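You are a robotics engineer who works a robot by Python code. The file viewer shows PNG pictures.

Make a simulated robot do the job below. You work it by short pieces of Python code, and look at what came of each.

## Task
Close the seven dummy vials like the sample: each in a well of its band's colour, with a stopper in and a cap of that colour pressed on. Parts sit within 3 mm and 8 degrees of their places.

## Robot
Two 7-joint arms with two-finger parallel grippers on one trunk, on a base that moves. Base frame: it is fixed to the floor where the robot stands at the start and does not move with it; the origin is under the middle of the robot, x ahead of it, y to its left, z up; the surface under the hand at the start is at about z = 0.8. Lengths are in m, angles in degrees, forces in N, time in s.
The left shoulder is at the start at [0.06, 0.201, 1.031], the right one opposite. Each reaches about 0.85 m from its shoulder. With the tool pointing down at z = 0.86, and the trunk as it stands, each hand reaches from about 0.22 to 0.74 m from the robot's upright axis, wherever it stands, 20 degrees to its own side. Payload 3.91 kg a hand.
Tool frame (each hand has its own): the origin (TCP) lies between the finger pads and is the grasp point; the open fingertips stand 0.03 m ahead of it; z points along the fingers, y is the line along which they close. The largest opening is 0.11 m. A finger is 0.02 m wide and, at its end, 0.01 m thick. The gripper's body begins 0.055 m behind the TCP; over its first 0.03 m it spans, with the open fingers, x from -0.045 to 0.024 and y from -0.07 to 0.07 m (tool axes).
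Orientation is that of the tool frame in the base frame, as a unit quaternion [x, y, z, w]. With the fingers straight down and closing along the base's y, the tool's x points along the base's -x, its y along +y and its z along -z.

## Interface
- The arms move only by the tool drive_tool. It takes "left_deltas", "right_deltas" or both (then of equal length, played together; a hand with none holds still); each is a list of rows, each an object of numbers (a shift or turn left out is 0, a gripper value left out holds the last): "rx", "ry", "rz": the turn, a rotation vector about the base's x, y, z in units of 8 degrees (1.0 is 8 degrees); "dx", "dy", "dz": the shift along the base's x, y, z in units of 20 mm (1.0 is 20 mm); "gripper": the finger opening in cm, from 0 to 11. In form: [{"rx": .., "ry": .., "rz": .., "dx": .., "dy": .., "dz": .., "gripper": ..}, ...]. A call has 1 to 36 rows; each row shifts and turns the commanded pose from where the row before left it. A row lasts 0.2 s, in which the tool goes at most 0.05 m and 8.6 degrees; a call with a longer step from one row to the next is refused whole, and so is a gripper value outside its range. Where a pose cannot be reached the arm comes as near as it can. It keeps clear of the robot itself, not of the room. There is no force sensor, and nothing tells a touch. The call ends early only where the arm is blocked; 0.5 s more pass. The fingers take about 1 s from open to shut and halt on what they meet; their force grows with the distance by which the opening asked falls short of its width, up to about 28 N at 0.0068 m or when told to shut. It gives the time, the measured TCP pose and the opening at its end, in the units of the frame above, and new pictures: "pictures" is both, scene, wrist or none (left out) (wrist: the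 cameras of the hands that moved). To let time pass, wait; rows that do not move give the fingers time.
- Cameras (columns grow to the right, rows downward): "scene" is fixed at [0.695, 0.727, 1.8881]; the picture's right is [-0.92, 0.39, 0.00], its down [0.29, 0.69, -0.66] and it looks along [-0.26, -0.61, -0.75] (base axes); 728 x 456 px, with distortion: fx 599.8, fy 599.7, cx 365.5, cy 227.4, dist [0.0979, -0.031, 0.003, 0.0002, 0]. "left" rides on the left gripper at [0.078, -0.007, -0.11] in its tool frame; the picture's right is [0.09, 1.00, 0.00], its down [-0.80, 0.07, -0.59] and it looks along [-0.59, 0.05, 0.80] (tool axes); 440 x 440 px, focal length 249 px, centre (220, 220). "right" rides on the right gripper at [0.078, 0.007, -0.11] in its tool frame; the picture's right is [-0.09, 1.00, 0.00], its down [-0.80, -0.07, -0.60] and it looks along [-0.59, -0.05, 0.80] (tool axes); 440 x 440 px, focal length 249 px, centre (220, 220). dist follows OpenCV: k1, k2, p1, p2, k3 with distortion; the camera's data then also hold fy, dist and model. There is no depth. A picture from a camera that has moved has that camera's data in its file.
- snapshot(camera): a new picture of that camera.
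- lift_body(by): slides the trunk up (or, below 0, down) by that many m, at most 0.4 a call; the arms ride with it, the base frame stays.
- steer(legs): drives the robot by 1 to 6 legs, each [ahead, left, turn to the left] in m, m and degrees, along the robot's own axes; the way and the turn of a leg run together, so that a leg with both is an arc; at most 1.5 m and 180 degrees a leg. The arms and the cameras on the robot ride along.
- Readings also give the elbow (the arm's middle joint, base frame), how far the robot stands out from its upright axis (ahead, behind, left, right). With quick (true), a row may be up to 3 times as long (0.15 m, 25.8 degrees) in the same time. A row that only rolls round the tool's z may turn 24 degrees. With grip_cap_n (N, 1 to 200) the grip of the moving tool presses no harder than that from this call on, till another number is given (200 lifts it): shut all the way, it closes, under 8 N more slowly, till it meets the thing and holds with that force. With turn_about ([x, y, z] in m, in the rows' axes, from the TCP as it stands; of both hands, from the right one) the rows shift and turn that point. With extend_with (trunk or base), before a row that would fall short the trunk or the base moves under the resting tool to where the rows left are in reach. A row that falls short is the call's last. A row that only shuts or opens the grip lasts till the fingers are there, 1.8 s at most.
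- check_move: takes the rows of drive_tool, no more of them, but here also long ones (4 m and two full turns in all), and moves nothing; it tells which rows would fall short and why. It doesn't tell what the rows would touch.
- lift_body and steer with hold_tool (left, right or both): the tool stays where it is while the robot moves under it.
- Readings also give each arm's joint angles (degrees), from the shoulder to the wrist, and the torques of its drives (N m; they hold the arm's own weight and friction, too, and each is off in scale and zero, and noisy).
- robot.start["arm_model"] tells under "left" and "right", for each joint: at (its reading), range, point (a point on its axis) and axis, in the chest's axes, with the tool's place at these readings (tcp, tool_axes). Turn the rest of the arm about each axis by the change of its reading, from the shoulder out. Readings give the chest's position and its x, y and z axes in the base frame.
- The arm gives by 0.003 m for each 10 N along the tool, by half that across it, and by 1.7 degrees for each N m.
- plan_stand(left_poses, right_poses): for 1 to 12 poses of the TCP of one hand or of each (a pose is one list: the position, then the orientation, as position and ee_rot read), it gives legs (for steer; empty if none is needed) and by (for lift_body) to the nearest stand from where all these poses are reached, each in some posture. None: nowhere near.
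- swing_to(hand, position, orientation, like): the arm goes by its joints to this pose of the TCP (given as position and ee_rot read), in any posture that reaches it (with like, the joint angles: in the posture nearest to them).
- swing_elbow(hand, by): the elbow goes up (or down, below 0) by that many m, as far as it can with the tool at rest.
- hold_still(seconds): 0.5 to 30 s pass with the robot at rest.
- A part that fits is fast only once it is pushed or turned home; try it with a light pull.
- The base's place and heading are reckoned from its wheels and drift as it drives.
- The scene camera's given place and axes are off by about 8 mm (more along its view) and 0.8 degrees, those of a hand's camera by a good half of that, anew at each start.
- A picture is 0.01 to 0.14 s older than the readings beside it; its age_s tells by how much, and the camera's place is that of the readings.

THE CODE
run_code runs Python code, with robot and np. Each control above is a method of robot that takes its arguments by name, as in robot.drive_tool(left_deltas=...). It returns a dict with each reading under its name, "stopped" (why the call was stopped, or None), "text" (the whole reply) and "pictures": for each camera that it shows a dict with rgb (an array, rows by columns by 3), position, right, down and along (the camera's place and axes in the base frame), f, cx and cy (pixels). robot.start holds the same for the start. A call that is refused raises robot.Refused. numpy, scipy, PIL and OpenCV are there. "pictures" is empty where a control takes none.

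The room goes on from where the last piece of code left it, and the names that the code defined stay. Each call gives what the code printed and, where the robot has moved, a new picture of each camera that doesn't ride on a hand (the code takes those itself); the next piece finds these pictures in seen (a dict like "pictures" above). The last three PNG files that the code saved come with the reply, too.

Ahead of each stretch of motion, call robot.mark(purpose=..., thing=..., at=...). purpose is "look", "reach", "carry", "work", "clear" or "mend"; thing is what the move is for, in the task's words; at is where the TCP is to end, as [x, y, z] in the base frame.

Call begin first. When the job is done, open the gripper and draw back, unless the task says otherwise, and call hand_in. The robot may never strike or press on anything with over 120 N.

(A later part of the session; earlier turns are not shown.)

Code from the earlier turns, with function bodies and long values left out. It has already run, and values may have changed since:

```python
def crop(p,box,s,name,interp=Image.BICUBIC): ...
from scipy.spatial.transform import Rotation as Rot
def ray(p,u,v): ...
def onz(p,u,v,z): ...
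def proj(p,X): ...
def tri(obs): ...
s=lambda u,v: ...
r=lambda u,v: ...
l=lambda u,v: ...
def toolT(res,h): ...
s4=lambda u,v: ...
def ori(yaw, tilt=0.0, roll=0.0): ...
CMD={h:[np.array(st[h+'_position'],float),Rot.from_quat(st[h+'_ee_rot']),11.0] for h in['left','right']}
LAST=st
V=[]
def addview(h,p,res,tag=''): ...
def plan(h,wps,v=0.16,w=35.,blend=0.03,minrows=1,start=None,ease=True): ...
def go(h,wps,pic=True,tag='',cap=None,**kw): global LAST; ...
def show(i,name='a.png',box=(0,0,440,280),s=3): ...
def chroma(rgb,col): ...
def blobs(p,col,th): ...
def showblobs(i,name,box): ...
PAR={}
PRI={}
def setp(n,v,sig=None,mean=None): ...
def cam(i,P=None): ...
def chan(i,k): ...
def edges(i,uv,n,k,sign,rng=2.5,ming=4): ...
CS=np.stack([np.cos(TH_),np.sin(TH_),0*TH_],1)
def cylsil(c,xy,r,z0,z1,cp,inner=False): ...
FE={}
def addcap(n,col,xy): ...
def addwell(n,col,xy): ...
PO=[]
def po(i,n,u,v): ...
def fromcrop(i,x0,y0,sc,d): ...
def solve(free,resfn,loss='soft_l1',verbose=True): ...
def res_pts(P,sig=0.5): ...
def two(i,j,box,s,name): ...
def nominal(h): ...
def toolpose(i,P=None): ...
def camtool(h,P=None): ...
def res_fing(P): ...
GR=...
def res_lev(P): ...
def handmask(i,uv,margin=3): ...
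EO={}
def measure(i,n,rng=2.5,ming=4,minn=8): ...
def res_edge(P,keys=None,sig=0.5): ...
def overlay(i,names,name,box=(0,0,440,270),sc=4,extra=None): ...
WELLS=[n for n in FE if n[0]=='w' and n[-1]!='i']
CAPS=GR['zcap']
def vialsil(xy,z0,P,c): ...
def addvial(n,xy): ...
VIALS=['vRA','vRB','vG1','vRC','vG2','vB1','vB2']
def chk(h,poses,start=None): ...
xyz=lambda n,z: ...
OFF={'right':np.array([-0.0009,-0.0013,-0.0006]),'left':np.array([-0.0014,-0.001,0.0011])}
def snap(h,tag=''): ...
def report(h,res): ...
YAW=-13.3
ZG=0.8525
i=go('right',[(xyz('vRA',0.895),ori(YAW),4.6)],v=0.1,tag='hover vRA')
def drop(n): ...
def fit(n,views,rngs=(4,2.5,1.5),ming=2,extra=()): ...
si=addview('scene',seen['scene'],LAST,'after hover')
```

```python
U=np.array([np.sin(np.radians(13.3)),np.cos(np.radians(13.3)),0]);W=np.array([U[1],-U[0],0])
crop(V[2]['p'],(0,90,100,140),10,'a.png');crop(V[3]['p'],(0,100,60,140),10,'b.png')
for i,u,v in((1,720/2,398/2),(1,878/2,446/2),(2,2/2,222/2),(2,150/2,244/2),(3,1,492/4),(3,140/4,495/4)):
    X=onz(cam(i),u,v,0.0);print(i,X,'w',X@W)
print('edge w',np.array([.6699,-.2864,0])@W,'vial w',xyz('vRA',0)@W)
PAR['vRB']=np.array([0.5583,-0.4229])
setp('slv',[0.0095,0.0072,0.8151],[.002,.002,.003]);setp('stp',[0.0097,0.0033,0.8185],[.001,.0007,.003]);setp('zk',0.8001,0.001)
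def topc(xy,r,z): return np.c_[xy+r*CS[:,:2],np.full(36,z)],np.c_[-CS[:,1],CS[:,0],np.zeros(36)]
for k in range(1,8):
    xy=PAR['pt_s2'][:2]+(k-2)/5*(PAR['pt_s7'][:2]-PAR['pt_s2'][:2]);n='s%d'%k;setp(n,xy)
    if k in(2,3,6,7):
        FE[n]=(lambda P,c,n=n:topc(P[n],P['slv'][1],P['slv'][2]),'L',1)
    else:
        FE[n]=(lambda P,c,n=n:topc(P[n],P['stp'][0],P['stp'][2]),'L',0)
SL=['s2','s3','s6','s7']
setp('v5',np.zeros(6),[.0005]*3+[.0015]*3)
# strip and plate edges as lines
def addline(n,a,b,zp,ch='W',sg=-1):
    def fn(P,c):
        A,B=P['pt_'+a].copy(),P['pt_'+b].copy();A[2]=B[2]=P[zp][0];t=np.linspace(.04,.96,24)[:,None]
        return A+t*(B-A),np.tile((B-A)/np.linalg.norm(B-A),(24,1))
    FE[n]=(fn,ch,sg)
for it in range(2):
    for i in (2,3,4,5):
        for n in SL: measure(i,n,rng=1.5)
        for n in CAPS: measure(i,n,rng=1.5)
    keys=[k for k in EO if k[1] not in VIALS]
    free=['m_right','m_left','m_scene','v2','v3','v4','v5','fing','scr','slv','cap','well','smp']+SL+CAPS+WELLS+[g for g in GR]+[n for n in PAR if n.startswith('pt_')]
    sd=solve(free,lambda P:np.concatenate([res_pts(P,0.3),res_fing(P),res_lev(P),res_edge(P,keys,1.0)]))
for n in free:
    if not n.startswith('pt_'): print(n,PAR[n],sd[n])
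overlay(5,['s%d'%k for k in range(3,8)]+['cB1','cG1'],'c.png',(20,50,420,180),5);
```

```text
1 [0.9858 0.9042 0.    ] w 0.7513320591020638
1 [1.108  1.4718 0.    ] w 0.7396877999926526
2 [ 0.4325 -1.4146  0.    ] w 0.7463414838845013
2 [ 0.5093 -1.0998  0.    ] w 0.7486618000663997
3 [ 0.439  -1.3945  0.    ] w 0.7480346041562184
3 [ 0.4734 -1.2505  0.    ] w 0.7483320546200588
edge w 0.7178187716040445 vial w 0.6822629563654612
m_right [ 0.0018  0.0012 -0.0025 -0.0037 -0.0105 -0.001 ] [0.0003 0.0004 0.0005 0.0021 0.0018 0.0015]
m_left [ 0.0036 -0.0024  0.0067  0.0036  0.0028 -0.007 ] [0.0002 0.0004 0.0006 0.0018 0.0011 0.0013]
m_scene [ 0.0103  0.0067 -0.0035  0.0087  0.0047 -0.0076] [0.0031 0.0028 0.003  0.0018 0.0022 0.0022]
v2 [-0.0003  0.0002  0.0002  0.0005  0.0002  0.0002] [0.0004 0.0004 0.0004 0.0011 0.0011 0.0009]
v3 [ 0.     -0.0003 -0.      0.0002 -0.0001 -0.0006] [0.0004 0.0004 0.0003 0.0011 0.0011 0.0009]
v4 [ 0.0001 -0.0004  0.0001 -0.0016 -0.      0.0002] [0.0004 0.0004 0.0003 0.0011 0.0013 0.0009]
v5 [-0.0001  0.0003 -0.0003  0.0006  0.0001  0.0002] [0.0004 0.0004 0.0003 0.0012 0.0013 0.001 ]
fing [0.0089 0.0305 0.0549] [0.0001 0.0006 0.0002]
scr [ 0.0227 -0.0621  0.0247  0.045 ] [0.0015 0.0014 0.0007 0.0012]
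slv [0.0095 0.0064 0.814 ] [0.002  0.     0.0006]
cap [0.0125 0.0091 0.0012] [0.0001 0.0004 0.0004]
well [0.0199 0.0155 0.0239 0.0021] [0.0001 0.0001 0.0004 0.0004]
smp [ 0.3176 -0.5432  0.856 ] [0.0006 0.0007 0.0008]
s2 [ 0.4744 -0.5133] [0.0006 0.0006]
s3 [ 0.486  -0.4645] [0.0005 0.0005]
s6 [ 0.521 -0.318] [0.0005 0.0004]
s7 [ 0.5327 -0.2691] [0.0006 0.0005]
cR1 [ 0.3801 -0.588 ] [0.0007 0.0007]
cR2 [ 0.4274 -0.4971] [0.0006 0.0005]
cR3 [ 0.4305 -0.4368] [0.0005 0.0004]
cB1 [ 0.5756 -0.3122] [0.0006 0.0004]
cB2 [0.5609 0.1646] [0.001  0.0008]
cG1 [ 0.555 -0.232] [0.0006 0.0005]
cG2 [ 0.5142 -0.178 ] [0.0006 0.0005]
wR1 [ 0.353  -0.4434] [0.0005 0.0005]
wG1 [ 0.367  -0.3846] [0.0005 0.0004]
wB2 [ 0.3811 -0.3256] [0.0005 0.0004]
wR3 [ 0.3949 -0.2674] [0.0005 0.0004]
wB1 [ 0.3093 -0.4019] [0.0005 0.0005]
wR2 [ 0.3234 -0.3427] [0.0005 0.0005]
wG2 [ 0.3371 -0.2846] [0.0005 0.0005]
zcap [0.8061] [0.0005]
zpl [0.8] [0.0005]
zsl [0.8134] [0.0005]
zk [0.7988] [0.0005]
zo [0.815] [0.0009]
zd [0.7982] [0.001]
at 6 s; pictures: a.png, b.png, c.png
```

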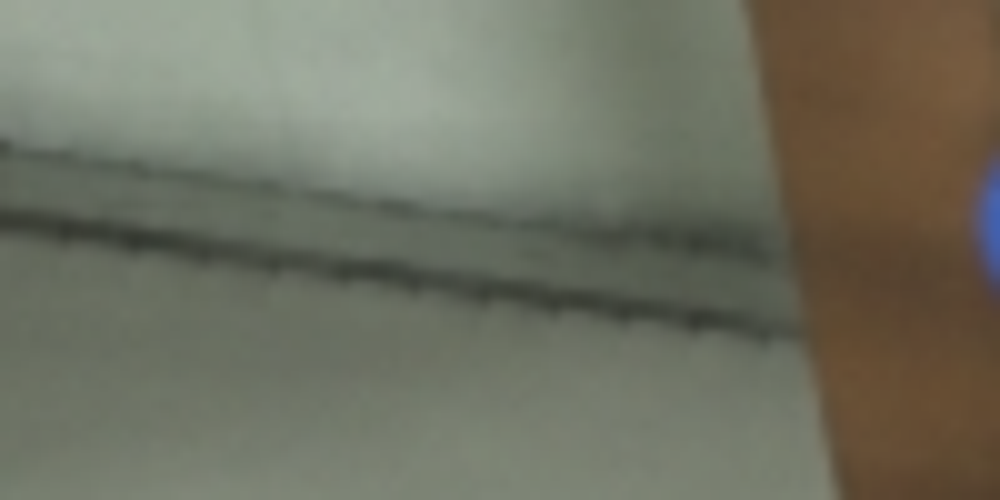

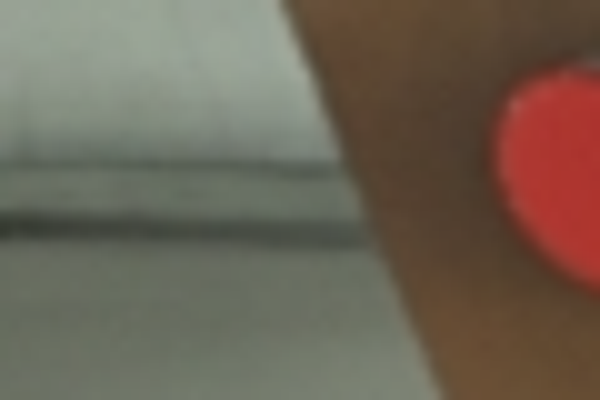

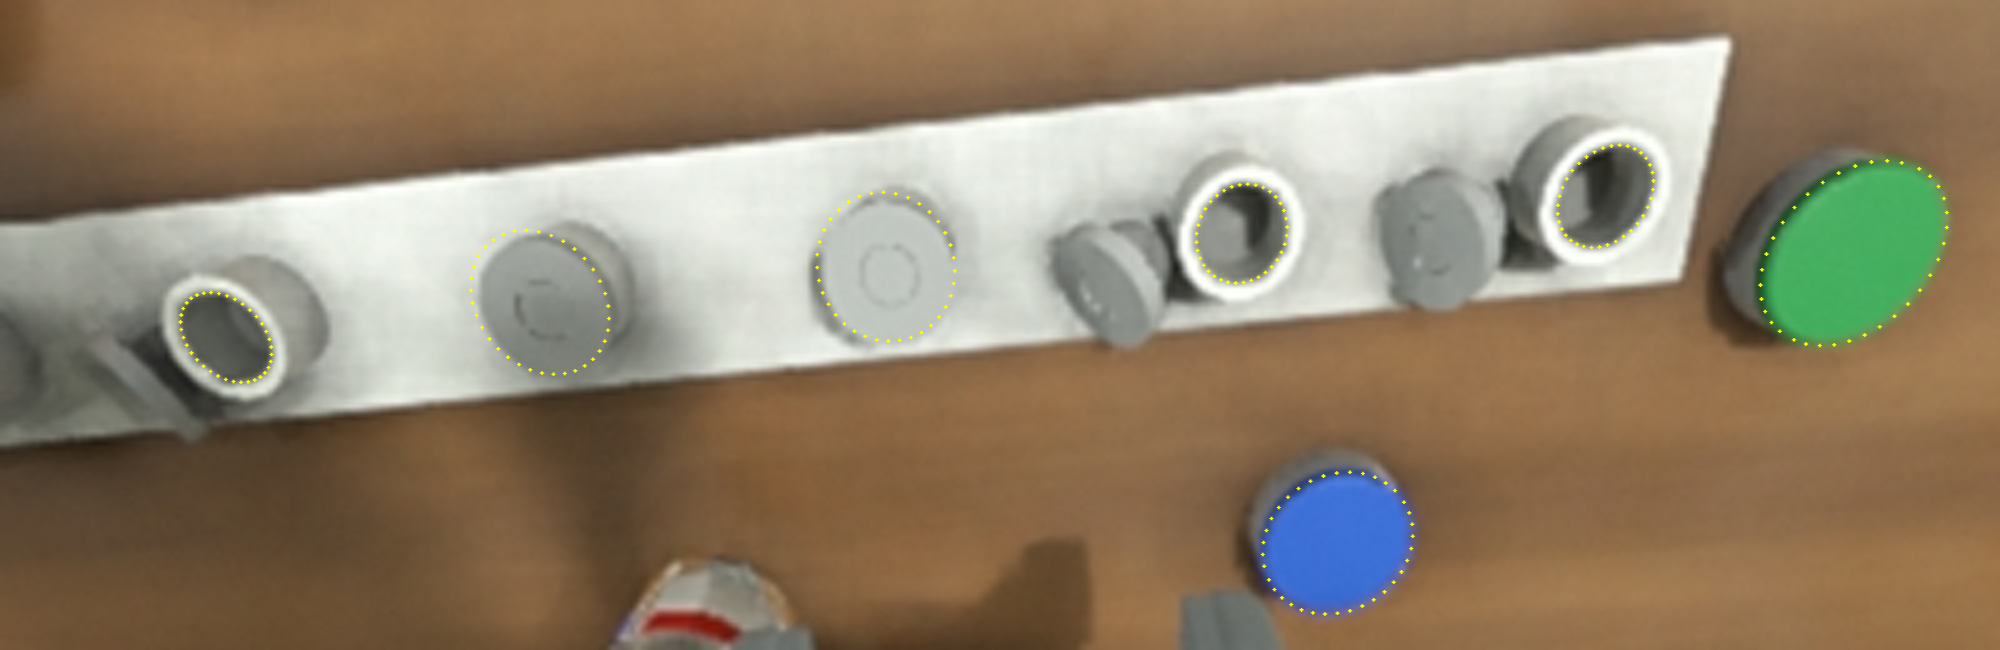

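```python
for i,u,v in((2,1,90+14.8),(2,40,90+20.7),(3,1,116.3),(3,30,116.8)):
    X=onz(cam(i),u,v,0.0);print(i,X,'w',X@W)
dz=PAR['zt'][0]-0.796;PAR['zt'][:]=0.796;PAR['cap'][1]+=dz;PAR['well'][2]+=dz;PAR['zp'][:]=0.004
PAR['stp'][:]=[0.0095,0.0033,0.8172]
for it in range(2):
    for n,vs in dict(vRA=[5,si],vRB=[0,2,3,4],vG1=[0,3,4,5],vRC=[0,4],vG2=[0,1],vB1=[0,1],vB2=[0]).items():
        drop(n)
        for i in vs: measure(i,n,rng=2,ming=2)
    solve(['vial']+VIALS,lambda P:res_edge(P,[k for k in EO if k[1] in VIALS]))
for n in ['vial']+VIALS: print(n,PAR[n],xyz(n,0)@W)
def tcp_for(tip,q,depth=0.0305,x=0.0):
    """TCP so that the tool point (x,0,depth) is at tip"""
    return np.array(tip)-q.apply([x,0,depth])
q=ori(YAW,16);print(q.as_matrix())
g=tcp_for(xyz('vRA',0.796+0.028),q);print(g)
print(chk('right',[(g+[0,0,.04],q),(g,q),(g+[0,0,.07],q),(tcp_for(xyz('wR3',0.9),q),q),(tcp_for(xyz('wR3',0.828),q),q)]))
```

```text
2 [ 0.4073 -1.3966  0.    ] w 0.7176732558146024
2 [ 0.447  -1.2351  0.    ] w 0.7191531917529718
3 [ 0.4157 -1.3716  0.    ] w 0.7200480553251898
3 [ 0.4441 -1.2506  0.    ] w 0.7198642930241758
vial [0.0148 0.036  0.0097 0.0508] 0.006075520887147976
vRA [ 0.6088 -0.3958] 0.6835091240309666
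vRB [ 0.5596 -0.4233] 0.6420100550864153
vG1 [ 0.58   -0.5021] 0.6799459162010288
vRC [ 0.5157 -0.6017] 0.6403342701315345
vG2 [0.4283 0.1218] 0.3888164340316088
vB1 [0.495  0.1191] 0.4543421914757767
vB2 [0.5965 0.2182] 0.5303407356321392
[[-0.9355  0.23    0.2682]
 [ 0.2211  0.9732 -0.0634]
 [-0.2756  0.     -0.9613]]
[ 0.6006 -0.3938  0.8533]
every row is in reach
at 6 s; pictures: scene
```

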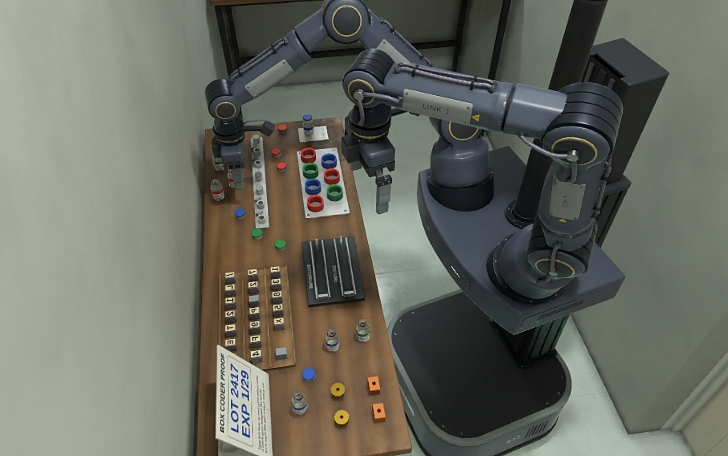

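```python
QV=ori(YAW,16)
def bias(h,i): return CMD[h][0]-toolpose(i)[0]
g=tcp_for(xyz('vRA',0.796+0.028),QV)
robot.mark(purpose='reach',thing='red vial',at=list(g))
i=go('right',[(g+[0,0,.036]+bias('right',5)*0.7,QV)],v=0.08,w=25,tag='hover vRA')
print(LAST['stands out']);print(PAR['vRA']);fit('vRA',[i])
overlay(i,VIALS[:4]+['cB1','cG1','s6','s7','s3'],'a.png');
```

```text
right t=7.2 pos [0.6019, -0.3936, 0.8914] w 0.0463 stopped None tq [-5.5, -15.16, 1.57, -5.5, -0.16, -0.32, -0.02]
  view 7 tool(cam) [ 0.6006 -0.3944  0.8899] -cmd mm [-1.3  1.3  0.9] -read [-1.3 -0.8 -1.5] rot [-0.09 -0.02  0.01]
[0.631, 0.287, 0.31, 0.449]
[ 0.6088 -0.3958]
vRA [ 0.6095 -0.3972] sd [0.0002 0.0001] n [33] rms 0.6
at 7 s; pictures: scene, a.png
```

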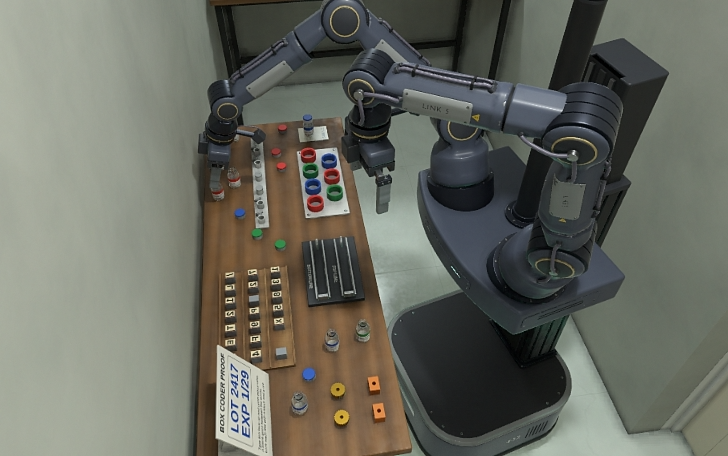

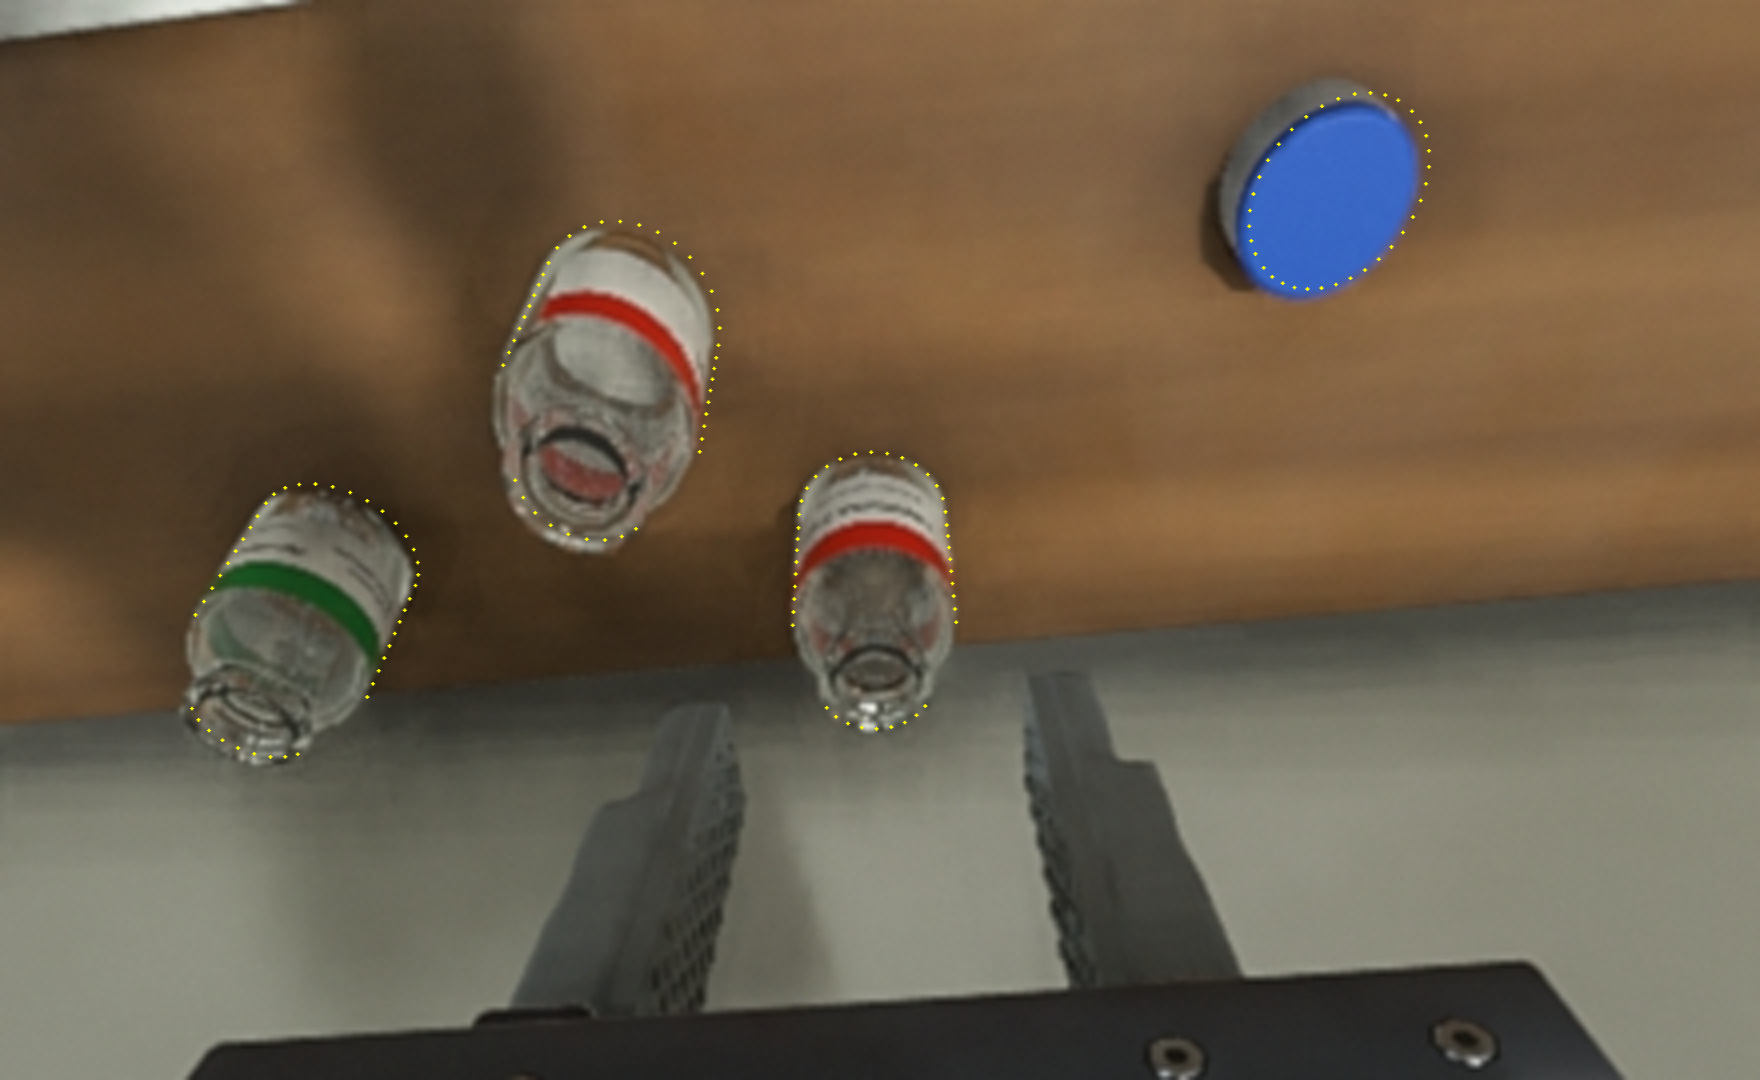

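```python
setp('heel',[0.002],[0.002])
def vialsil(xy,z0,P,c):
    rb,hb,rf,ht=P['vial'];d=c['position'][:2]-xy;D=np.linalg.norm(d);a0=np.arctan2(d[1],d[0]);al=np.arccos(min(rb/D,1))
    an=a0+np.linspace(-al,al,15);X=[np.c_[xy+rb*np.c_[np.cos(an),np.sin(an)],an*0+z0+P['heel'][0]]];Tn=[np.c_[-np.sin(an),np.cos(an),0*an]]
    zs=z0+np.linspace(0.006,hb,9)
    for sg in(-1,1):
        a=a0+sg*al;X.append(np.c_[np.tile(xy+rb*np.array([np.cos(a),np.sin(a)]),(9,1)),zs]);Tn.append(np.tile([0,0,sg*1.],(9,1)))
    an=a0+np.pi+np.linspace(-1.1,1.1,9);X.append(np.c_[xy+rf*np.c_[np.cos(an),np.sin(an)],an*0+z0+ht]);Tn.append(np.c_[-np.sin(an),np.cos(an),0*an])
    return np.concatenate(X),np.concatenate(Tn)
def addnoise(i): 
    if 'v%d'%i not in PAR: setp('v%d'%i,np.zeros(6),[.0006]*3+[.0015]*3)
addnoise(7)
def fullBA(extra=(),it=1):
    keys=list(EO)
    vs=['v%d'%i for i in sorted(set(k[0] for k in keys)) if 'v%d'%i in PAR]
    obj=sorted(set(k[1].rstrip('i') for k in keys if k[1].rstrip('i') in PAR))
    free=['m_right','m_left','m_scene','fing','scr','slv','cap','well','vial','heel']+vs+obj+list(extra)+[g for g in GR]+[n for n in PAR if n.startswith('pt_')]
    sd=solve(free,lambda P:np.concatenate([res_pts(P,0.3),res_fing(P),res_lev(P),res_edge(P,keys,1.0)]))
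    return free,sd
import time;t0=time.time()
for rg in(4,2):
    for n in('cB1','vRA','vRB','vG1'): measure(7,n,rng=rg,ming=2)
    free,sd=fullBA()
for n in free:
    if not n.startswith('pt_') and n[0] not in 'cw' or n in('cap','well','cB1','wR3'): print(n,PAR[n],sd[n])
print(time.time()-t0)
overlay(i:=7,VIALS[:4]+['cB1'],'a.png',(30,0,380,200),5);
```

```text
m_right [ 0.002   0.0005 -0.0022 -0.0071 -0.0122 -0.0001] [0.0003 0.0004 0.0005 0.0019 0.0016 0.0015]
m_left [ 0.0039 -0.003   0.007   0.0006  0.0007 -0.0063] [0.0002 0.0004 0.0006 0.0022 0.0017 0.0016]
m_scene [ 0.0103  0.0089 -0.0045  0.0092  0.0041 -0.0037] [0.0028 0.0024 0.0028 0.0016 0.0019 0.0018]
fing [0.0089 0.0307 0.0549] [0.0001 0.0005 0.0002]
scr [ 0.0225 -0.0613  0.0249  0.0453] [0.0014 0.0013 0.0006 0.0012]
slv [0.0095 0.0064 0.8134] [0.002  0.     0.0005]
cap [0.0126 0.0096 0.0012] [0.0001 0.0004 0.0003]
well [0.02   0.0156 0.0241 0.0021] [0.0001 0.0001 0.0004 0.0004]
vial [0.0148 0.036  0.0093 0.051 ] [0.0001 0.002  0.0004 0.0008]
heel [0.0019] [0.0006]
v1 [ 0.0001  0.0001 -0.0002  0.0012  0.0002  0.0003] [0.0005 0.0005 0.0004 0.0013 0.0014 0.0014]
v2 [-0.0005  0.0002  0.0001  0.0006  0.0011 -0.0001] [0.0004 0.0004 0.0004 0.0011 0.0011 0.0009]
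v3 [ 0.     -0.0004 -0.0001  0.0003  0.0003 -0.0007] [0.0004 0.0004 0.0003 0.0011 0.0011 0.0008]
v4 [ 0.0002 -0.0006  0.0001 -0.0023 -0.0007  0.0001] [0.0003 0.0003 0.0003 0.0011 0.0012 0.0009]
v5 [ 0.0003  0.     -0.0002  0.0002 -0.0006 -0.0001] [0.0003 0.0003 0.0003 0.0012 0.0013 0.0009]
v7 [-0.0002  0.0008 -0.0003  0.0004  0.0001  0.0008] [0.0004 0.0004 0.0004 0.0013 0.0014 0.0012]
cB1 [ 0.5768 -0.3128] [0.0005 0.0004]
s2 [ 0.4748 -0.514 ] [0.0005 0.0005]
s3 [ 0.4866 -0.4652] [0.0005 0.0004]
s6 [ 0.5218 -0.3185] [0.0005 0.0004]
s7 [ 0.5335 -0.2696] [0.0005 0.0004]
smp [ 0.3176 -0.5437  0.8549] [0.0006 0.0007 0.0008]
vB1 [0.497  0.1198] [0.0009 0.0008]
vB2 [0.5991 0.2192] [0.0011 0.0011]
vG1 [ 0.5803 -0.5025] [0.0006 0.0006]
vG2 [0.4303 0.1226] [0.0009 0.0008]
vRA [ 0.6092 -0.3963] [0.0006 0.0004]
vRB [ 0.5602 -0.4239] [0.0005 0.0004]
vRC [ 0.516 -0.602] [0.0007 0.0009]
wR3 [ 0.3956 -0.2675] [0.0005 0.0004]
zcap [0.8052] [0.0004]
zpl [0.7986] [0.0005]
zsl [0.8125] [0.0005]
zk [0.798] [0.0005]
zo [0.8134] [0.0008]
zd [0.797] [0.001]
64.48136734962463
at 7 s; pictures: a.png
```

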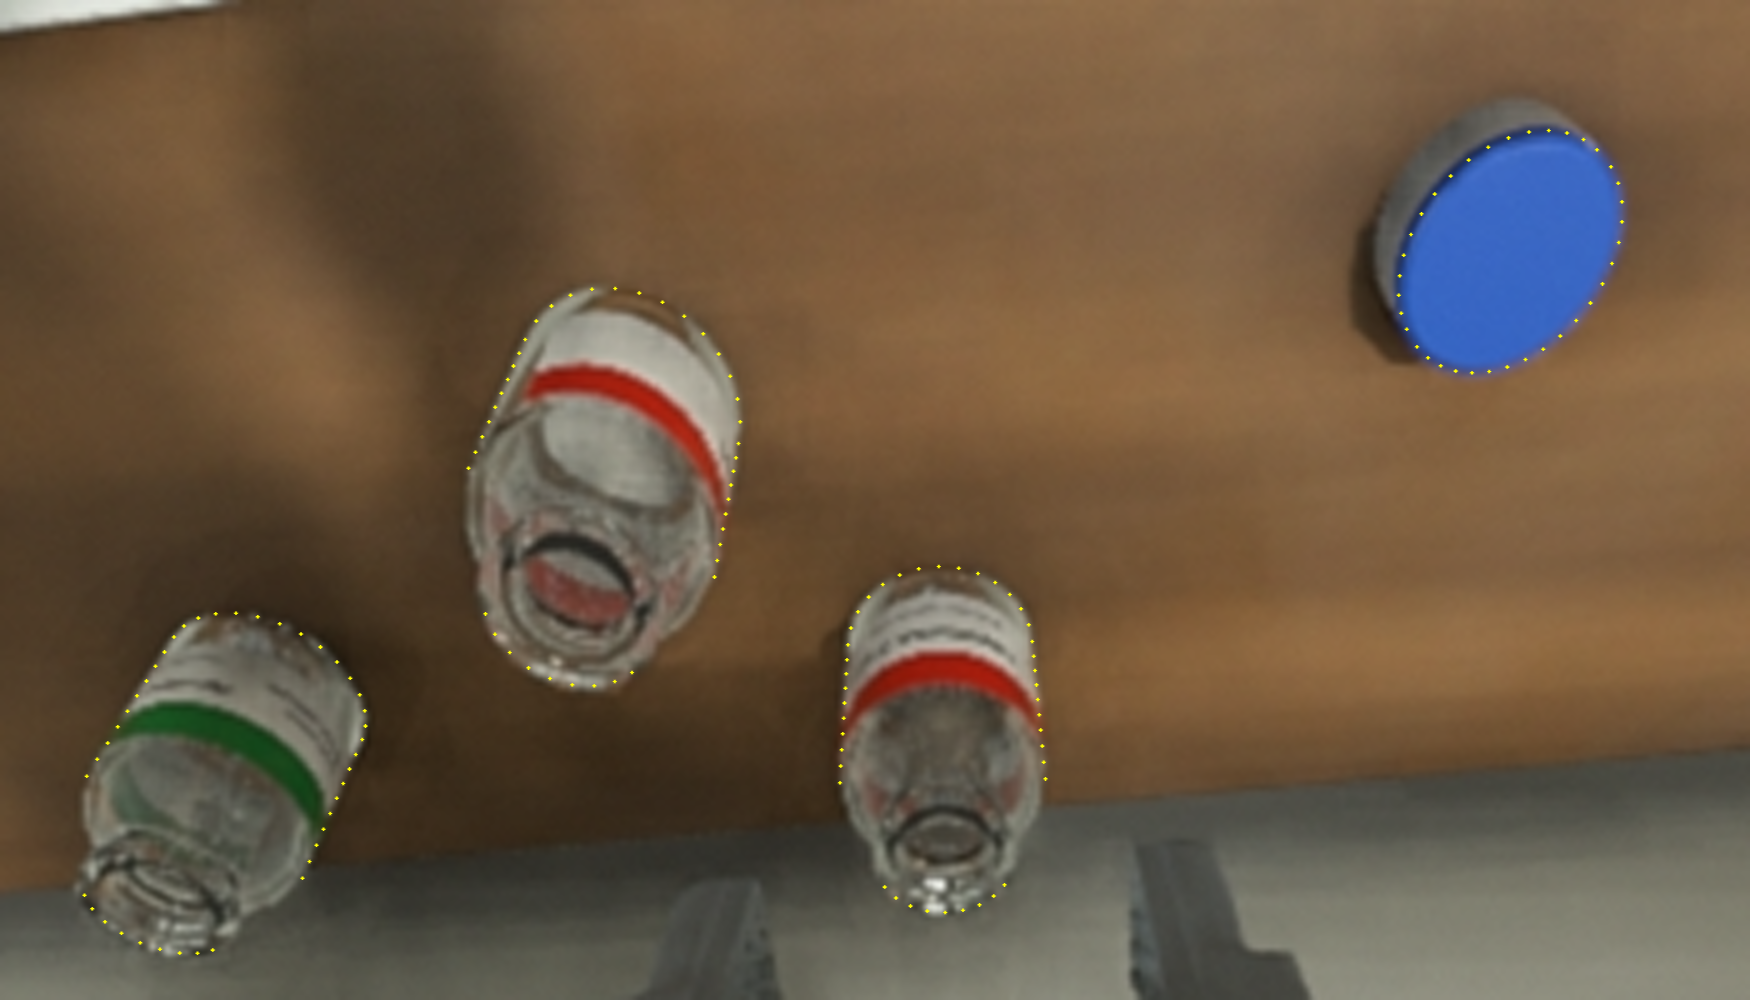

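```python
c=camtool('right')
print(proj(c,[[.0089,-.02315,.0307],[-.0089,-.02315,.0307],[.0089,.02315,.0307],[-.0089,.02315,.0307]])*4)
def grip(h,cm,cap=None,pic=False,tag=''):
    global LAST
    a={h+'_deltas':[dict(gripper=float(cm))]}
    if cap: a['grip_cap_n']=cap
    LAST=robot.drive_tool(**a);CMD[h][2]=cm;report(h,LAST)
    if pic: return snap(h,tag)
g=tcp_for(xyz('vRA',0.7955+0.028),QV)
i=go('right',[(g+bias('right',7),QV)],v=0.07,tag='at vRA')
print('target',g)
i2=grip('right',0,cap=14,pic=True,tag='held vRA')
overlay(i,VIALS[:4]+['cB1'],'a.png',(30,0,380,260),4);overlay(i2,VIALS[:4]+['cB1'],'b.png',(30,0,380,260),4);
```

```text
[[ 728.8903  703.4575]
 [ 748.4525  798.4564]
 [1022.7419  679.1067]
 [1023.7748  777.3982]]
right t=8.6 pos [0.6002, -0.3933, 0.854] w 0.0463 stopped None tq [-6.51, -15.94, 1.59, -5.16, -0.14, -0.24, 0.06]
  view 8 tool(cam) [ 0.602  -0.3938  0.8527] -cmd mm [-0.6  2.8  0.4] -read [ 1.8 -0.5 -1.3] rot [-0.06  0.08 -0.04]
target [ 0.601  -0.3944  0.8528]
right t=9.9 pos [0.5999, -0.3938, 0.8545] w 0.0281 stopped None tq [-5.66, -15.44, 1.61, -5.08, -0.13, -0.2, 0.0]
  view 9 tool(cam) [ 0.6009 -0.3958  0.8537] -cmd mm [-1.7  0.8  1.4] -read [ 1.  -2.  -0.8] rot [ 0.17  0.18 -0.08]
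at 10 s; pictures: scene, a.png, b.png
```

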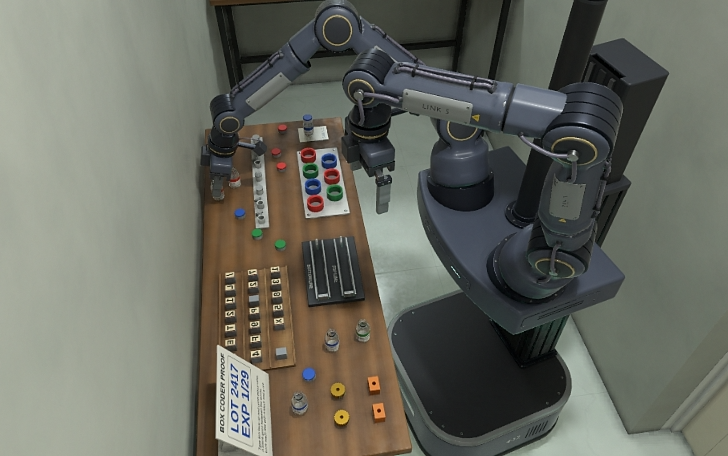

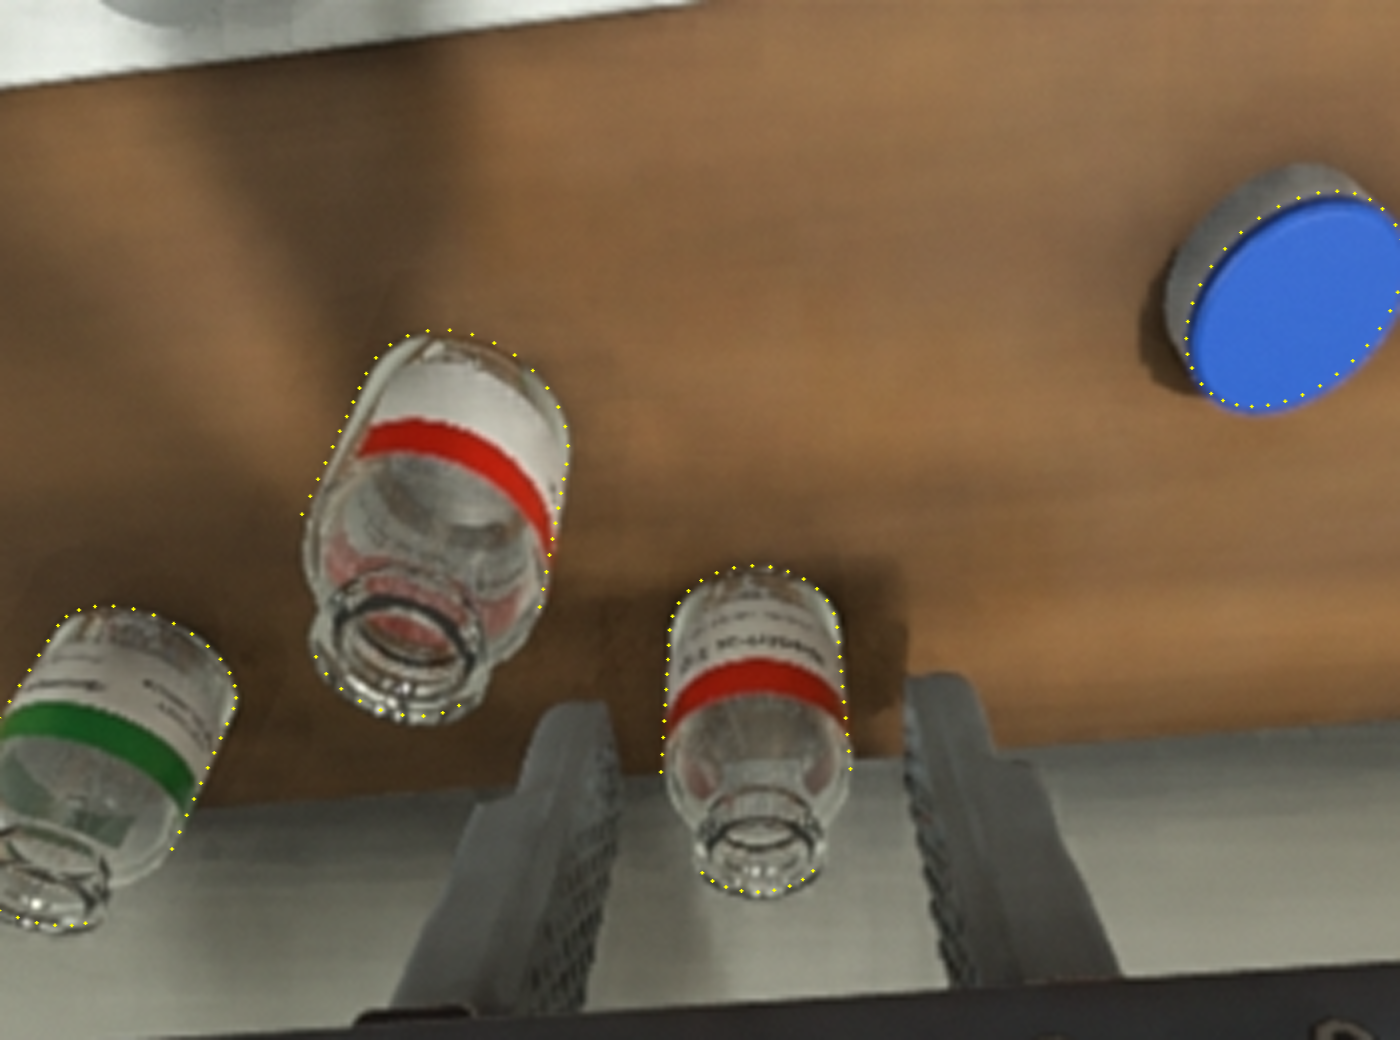

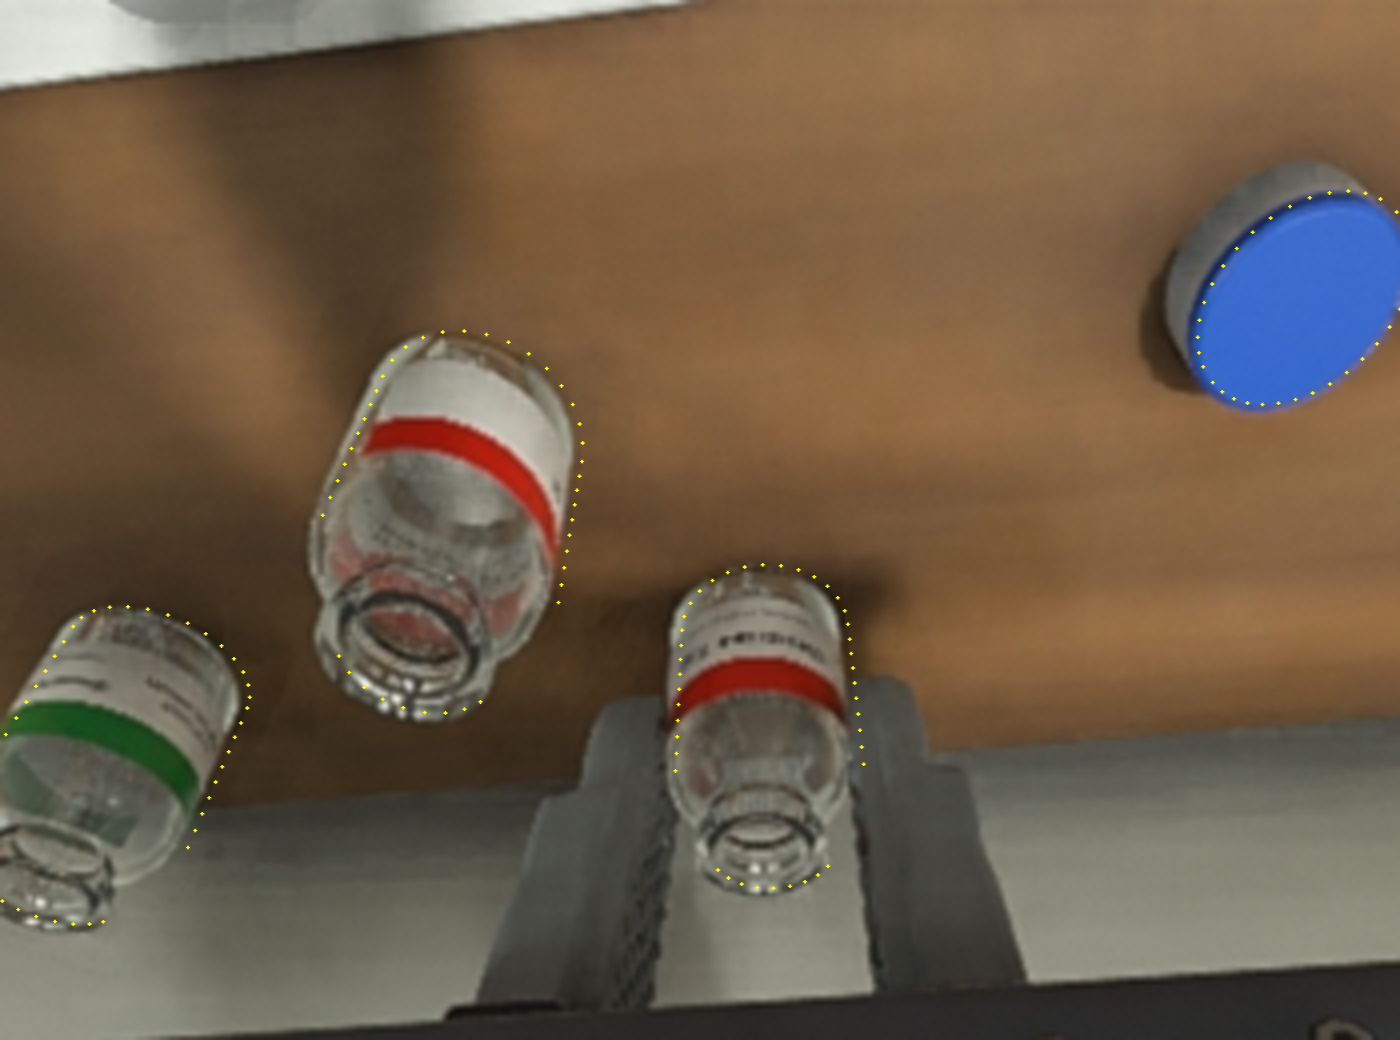

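```python
class Track(dict):
    def __init__(s,d): super().__init__(d); s.used=set()
    def __getitem__(s,k): s.used.add(k); return super().__getitem__(k)
    def get(s,k,d=None):
        if k in s: return s[k]
        return d
def gn(free,blocks,iters=6,robust=True):
    free=list(dict.fromkeys(free));idx={};k=0
    for n in free: idx[n]=k;k+=len(PAR[n])
    deps=[]
    for b in blocks:
        T=Track(PAR);b(T);deps.append([n for n in T.used if n in idx])
    for it in range(iters):
        H=np.zeros((k,k));g=np.zeros(k)
        for b,dp in zip(blocks,deps):
            if not dp: continue
            r0=b(PAR);J=[];ii=[]
            for n in dp:
                for j in range(len(PAR[n])):
                    o=PAR[n][j];PAR[n][j]=o+1e-6;J.append((b(PAR)-r0)/1e-6);PAR[n][j]=o;ii.append(idx[n]+j)
            J=np.array(J).T;J[np.abs(J)>1e6]=0
            w=1/(1+r0*r0/2) if robust else np.ones(len(r0))
            H[np.ix_(ii,ii)]+=J.T@(J*w[:,None]);g[ii]+=J.T@(w*r0)
        for n in free:
            s_=slice(idx[n],idx[n]+len(PAR[n]));a=np.arange(s_.start,s_.stop)
            if n in PRI:
                H[a,a]+=1/PRI[n][1]**2;g[s_]+=(PAR[n]-PRI[n][0])/PRI[n][1]**2
            else: H[a,a]+=1/0.05**2
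        d=-np.linalg.solve(H,g)
        for n in free: PAR[n]=PAR[n]+d[idx[n]:idx[n]+len(PAR[n])]
        if np.abs(d).max()<2e-5: break
    sd=np.sqrt(np.diag(np.linalg.inv(H)))
    return {n:sd[idx[n]:idx[n]+len(PAR[n])] for n in free}
def eb(k,sig=1.0): return lambda P:res_edge(P,[k],sig)
def ptb(o): return lambda P:(proj(cam(o[0],P),P['pt_'+o[1]])[0]-o[2:])/0.35
CB={'right':np.array([-0.001,0.0017,0.001]),'left':np.zeros(3)}   # mean (camera-derived tool - command)
RB_={'right':np.array([0,-0.0011,-0.001]),'left':np.array([0,-0.0011,-0.0003])}
def addnoise(i,force=False,usecmd=True):
    n='v%d'%i
    if n in PAR and not force: return
    old=PAR.pop(n,None);v=V[i];t,Rm=toolpose(i);h=v['h']
    ms=[t,v['t']+RB_[h]]+([v['cmd'][0]+CB[h]] if usecmd else [])
    rv=(Rot.from_quat(v['cmd'][1])*Rot.from_matrix(Rm).inv()).as_rotvec()*(0.5 if usecmd else 0)
    if np.linalg.norm(rv)>0.006: rv=rv*0
    m=np.mean(ms,0)-t+np.cross(rv,v['p']['position']-t)
    setp(n,np.r_[m,rv],[.0008]*3+[.0018]*3)
    if old is not None: PAR[n]=old
for i in(1,2): addnoise(i,True,False)
for i in(3,4): V[i]['cmd']=(V[i]['cmd'][0]+OFF['right'],V[i]['cmd'][1])
for i in(3,4,5,7,8,9): addnoise(i,True)
def loc(i,names,rngs=(4,2,1.5),also=(),verbose=True,usecmd=True):
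    addnoise(i,usecmd=usecmd)
    for rg in rngs:
        for n in names: measure(i,n,rng=rg,ming=2.5)
        ks=[(i,n) for n in names if (i,n) in EO]
        sd=gn(['v%d'%i]+list(also),[eb(k) for k in ks])
    t,Rm=toolpose(i)
    if verbose: print('loc',i,'tool',t,'-cmd',np.round((t-V[i]['cmd'][0])*1000,1),'rot',np.round(np.degrees((Rot.from_matrix(Rm)*Rot.from_quat(V[i]['cmd'][1]).inv()).as_rotvec()),2),'sd',np.round(sd['v%d'%i][:3]*1000,2),{k[1]:(int(EO[k][2].sum()),round(float(np.sqrt((res_edge(PAR,[k],1)**2).mean())),2)) for k in ks})
    return t,Rm
FX=[]  # extra finger corner observations (hand,width,sx,sy,u,v)
FX+=[('right',.0463,1,-1,727.5/4,704/4),('right',.0463,-1,-1,747/4,799/4),('right',.0463,1,1,1026/4,675/4),('right',.0463,-1,1,1022.5/4,776/4)]
def res_fx(P): return np.concatenate([(proj(camtool(h,P),[sx*P['fing'][0],sy*(w/2+P['fing'][2]-0.055),P['fing'][1]])[0]-(u,v))/0.6 for h,w,sx,sy,u,v in FX])
del PRI['zt'];setp('zt',PAR['zt'],0.002)
def fullBA(extra=(),iters=5,verbose=True):
    keys=list(EO)
    vs=['v%d'%i for i in sorted(set(k[0] for k in keys)) if 'v%d'%i in PAR]
    obj=sorted(set(k[1].rstrip('i') for k in keys if k[1].rstrip('i') in PAR))
    glob=['m_right','m_left','m_scene','fing','scr','slv','cap','well','vial','heel','zt','zp']+list(extra)
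    free=glob+vs+obj+list(GR)+[n for n in PAR if n.startswith('pt_')]
    tie=lambda P:np.array([(P['zt'][0]+P['zp'][0]-P['zpl'][0])/.0005,(P['zt'][0]+P['cap'][1]-P['zcap'][0])/.0005,(P['zd'][0]-P['zt'][0]-.0005)/.0007])
    sd=gn(free,[eb(k) for k in keys]+[ptb(o) for o in PO]+[res_fing,res_lev,res_fx,tie],iters)
    if verbose:
        for n in glob+['zk','zpl']: print(n,PAR[n],sd[n])
    return sd
loc(8,['cB1','vRA','vRB','vG1']);loc(9,['cB1','vRB','vG1'])
t0=time.time();sd=fullBA();print(time.time()-t0)
for i in(3,4,5,7,8,9): print(i,np.round((toolpose(i)[0]-V[i]['cmd'][0])*1000,1),np.round(np.degrees((Rot.from_matrix(toolpose(i)[1])*Rot.from_quat(V[i]['cmd'][1]).inv()).as_rotvec()),2))
```

```text
loc 8 tool [ 0.6014 -0.394   0.8519] -cmd [-1.2  2.6 -0.3] rot [-0.13 -0.    0.04] sd [0.23 0.25 0.2 ] {'cB1': (36, 0.29), 'vRA': (33, 0.63), 'vRB': (38, 0.58), 'vG1': (33, 0.43)}
loc 9 tool [ 0.6013 -0.3945  0.8525] -cmd [-1.3  2.1  0.2] rot [ 0.03  0.07 -0.  ] sd [0.23 0.26 0.2 ] {'cB1': (36, 0.25), 'vRB': (39, 0.55), 'vG1': (34, 0.46)}
m_right [ 0.0022  0.001  -0.0035 -0.0068 -0.013  -0.0001] [0.0003 0.0005 0.0006 0.0019 0.0017 0.0015]
m_left [ 0.004  -0.0024  0.0058  0.0017 -0.0004 -0.0068] [0.0003 0.0005 0.0007 0.0024 0.0018 0.0016]
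m_scene [ 0.0084  0.0058 -0.0014  0.0088  0.0053 -0.0046] [0.0029 0.0025 0.0031 0.0016 0.002  0.0019]
fing [0.0089 0.0301 0.0551] [0.0001 0.0006 0.0002]
scr [ 0.0222 -0.0621  0.0252  0.0459] [0.0013 0.0013 0.0006 0.0011]
slv [0.0095 0.0064 0.8157] [0.002  0.     0.0008]
cap [0.0125 0.0102 0.0011] [0.0001 0.0009 0.0003]
well [0.0199 0.0155 0.0248 0.0021] [0.0001 0.0001 0.0009 0.0004]
vial [0.0147 0.036  0.0095 0.0511] [0.0001 0.002  0.0003 0.0009]
heel [0.0022] [0.0009]
zt [0.798] [0.001]
zp [0.0051] [0.0009]
zk [0.8001] [0.0007]
zpl [0.8018] [0.0009]
3.014652967453003
3 [-0.5 -0.4  2.2] [ 0.01 -0.01 -0.05]
4 [0.4 2.5 0.9] [0.06 0.05 0.06]
5 [-1.7  2.1  0.8] [ 0.11  0.1  -0.22]
7 [-1.4  1.9  1. ] [-0.05  0.02  0.04]
8 [-1.1  2.2  0.3] [-0.11  0.    0.02]
9 [-1.2  1.8  0.9] [ 0.05  0.07 -0.01]
at 10 s; pictures: none, as the robot has not moved
```

```python
HELD={}
def held_vial(h,i,n):
    setp('hv',PAR[n].copy());FE['hv']=(lambda P,c:vialsil(P['hv'],P['zt'][0],P,c),'N',-1)
    V[i]['mask']=np.full((880,880),99.)
    for rg in(3,1.5):
        measure(i,'hv',rng=rg,ming=3);e,nn,ok=EO[(i,'hv')]
        keep=np.ones(42,bool);keep[15+4:24]=False;keep[24+4:33]=False
        EO[(i,'hv')]=(e[keep[ok]],nn[keep[ok]],ok&keep);gn(['hv'],[eb((i,'hv'))])
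    EO.pop((i,'hv'));V[i].pop('mask')
    t,Rm=toolpose(i);b=Rm.T@(np.r_[PAR['hv'],PAR['zt'][0]]-t);HELD[h]=b
    print('held vial base in tool',b,'shift mm',(PAR['hv']-PAR[n])*1000)
held_vial('right',9,'vRA')
def zfloor(): return PAR['zt'][0]+PAR['zp'][0]
def zrim(): return PAR['zt'][0]+PAR['well'][2]
def hold_at(h,X,q): return np.array(X)-q.apply(HELD[h])
p0=CMD['right'][0]
hv=hold_at('right',xyz('wR3',zrim()+0.007),QV)-CB['right']
robot.mark(purpose='carry',thing='red vial',at=list(hold_at('right',xyz('wR3',zfloor()),QV)))
i=go('right',[(p0+[-.004,0,.068],),(np.r_[hv[:2],p0[2]+.068],),(hv,)],v=[.12,.2,.1],blend=.035,tag='hover wR3')
loc(i,['wR3','wB2','wG2','wR2','wG1','wR3i','wB2i','wG2i','wR2i','wG1i','cG2','cG1','cR3','s6','s7'])
t,Rm=toolpose(i);B=t+Rm@HELD['right'];print('vial base',B,'off mm',(B[:2]-PAR['wR3'])*1000,'above rim',B[2]-zrim())
overlay(i,WELLS+[w+'i' for w in WELLS],'a.png',extra=[vialsil(B[:2],B[2],PAR,cam(i))[0]]);
```

```text
held vial base in tool [ 0.0091 -0.0002  0.0548] shift mm [-0.5754 -0.2295]
right t=12.9 pos [0.3895, -0.2654, 0.8838] w 0.0281 stopped None tq [-3.51, -6.94, 0.94, -3.15, -0.27, -0.25, 0.08]
  view 10 tool(cam) [ 0.3896 -0.2666  0.8827] -cmd mm [-0.5  1.3 -1.2] -read [ 0.1 -1.2 -1.1] rot [ 0.12  0.23 -0.09]
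loc 10 tool [ 0.3891 -0.2666  0.8828] -cmd [-1.   1.3 -1.1] rot [0.07 0.19 0.01] sd [0.2  0.2  0.24] {'wR3': (29, 0.5), 'wB2': (35, 0.57), 'wG2': (36, 0.49), 'wR2': (32, 0.69), 'wG1': (27, 0.59), 'wR3i': (19, 0.67), 'wB2i': (31, 0.54), 'wG2i': (30, 0.39), 'wR2i': (32, 0.63), 'wG1i': (24, 0.5), 'cG2': (36, 0.45), 'cR3': (36, 0.44), 's6': (30, 0.46)}
vial base [ 0.3951 -0.2682  0.8276] off mm [-0.2144 -0.3037] above rim 0.004896619979564587
at 13 s; pictures: scene, a.png
```

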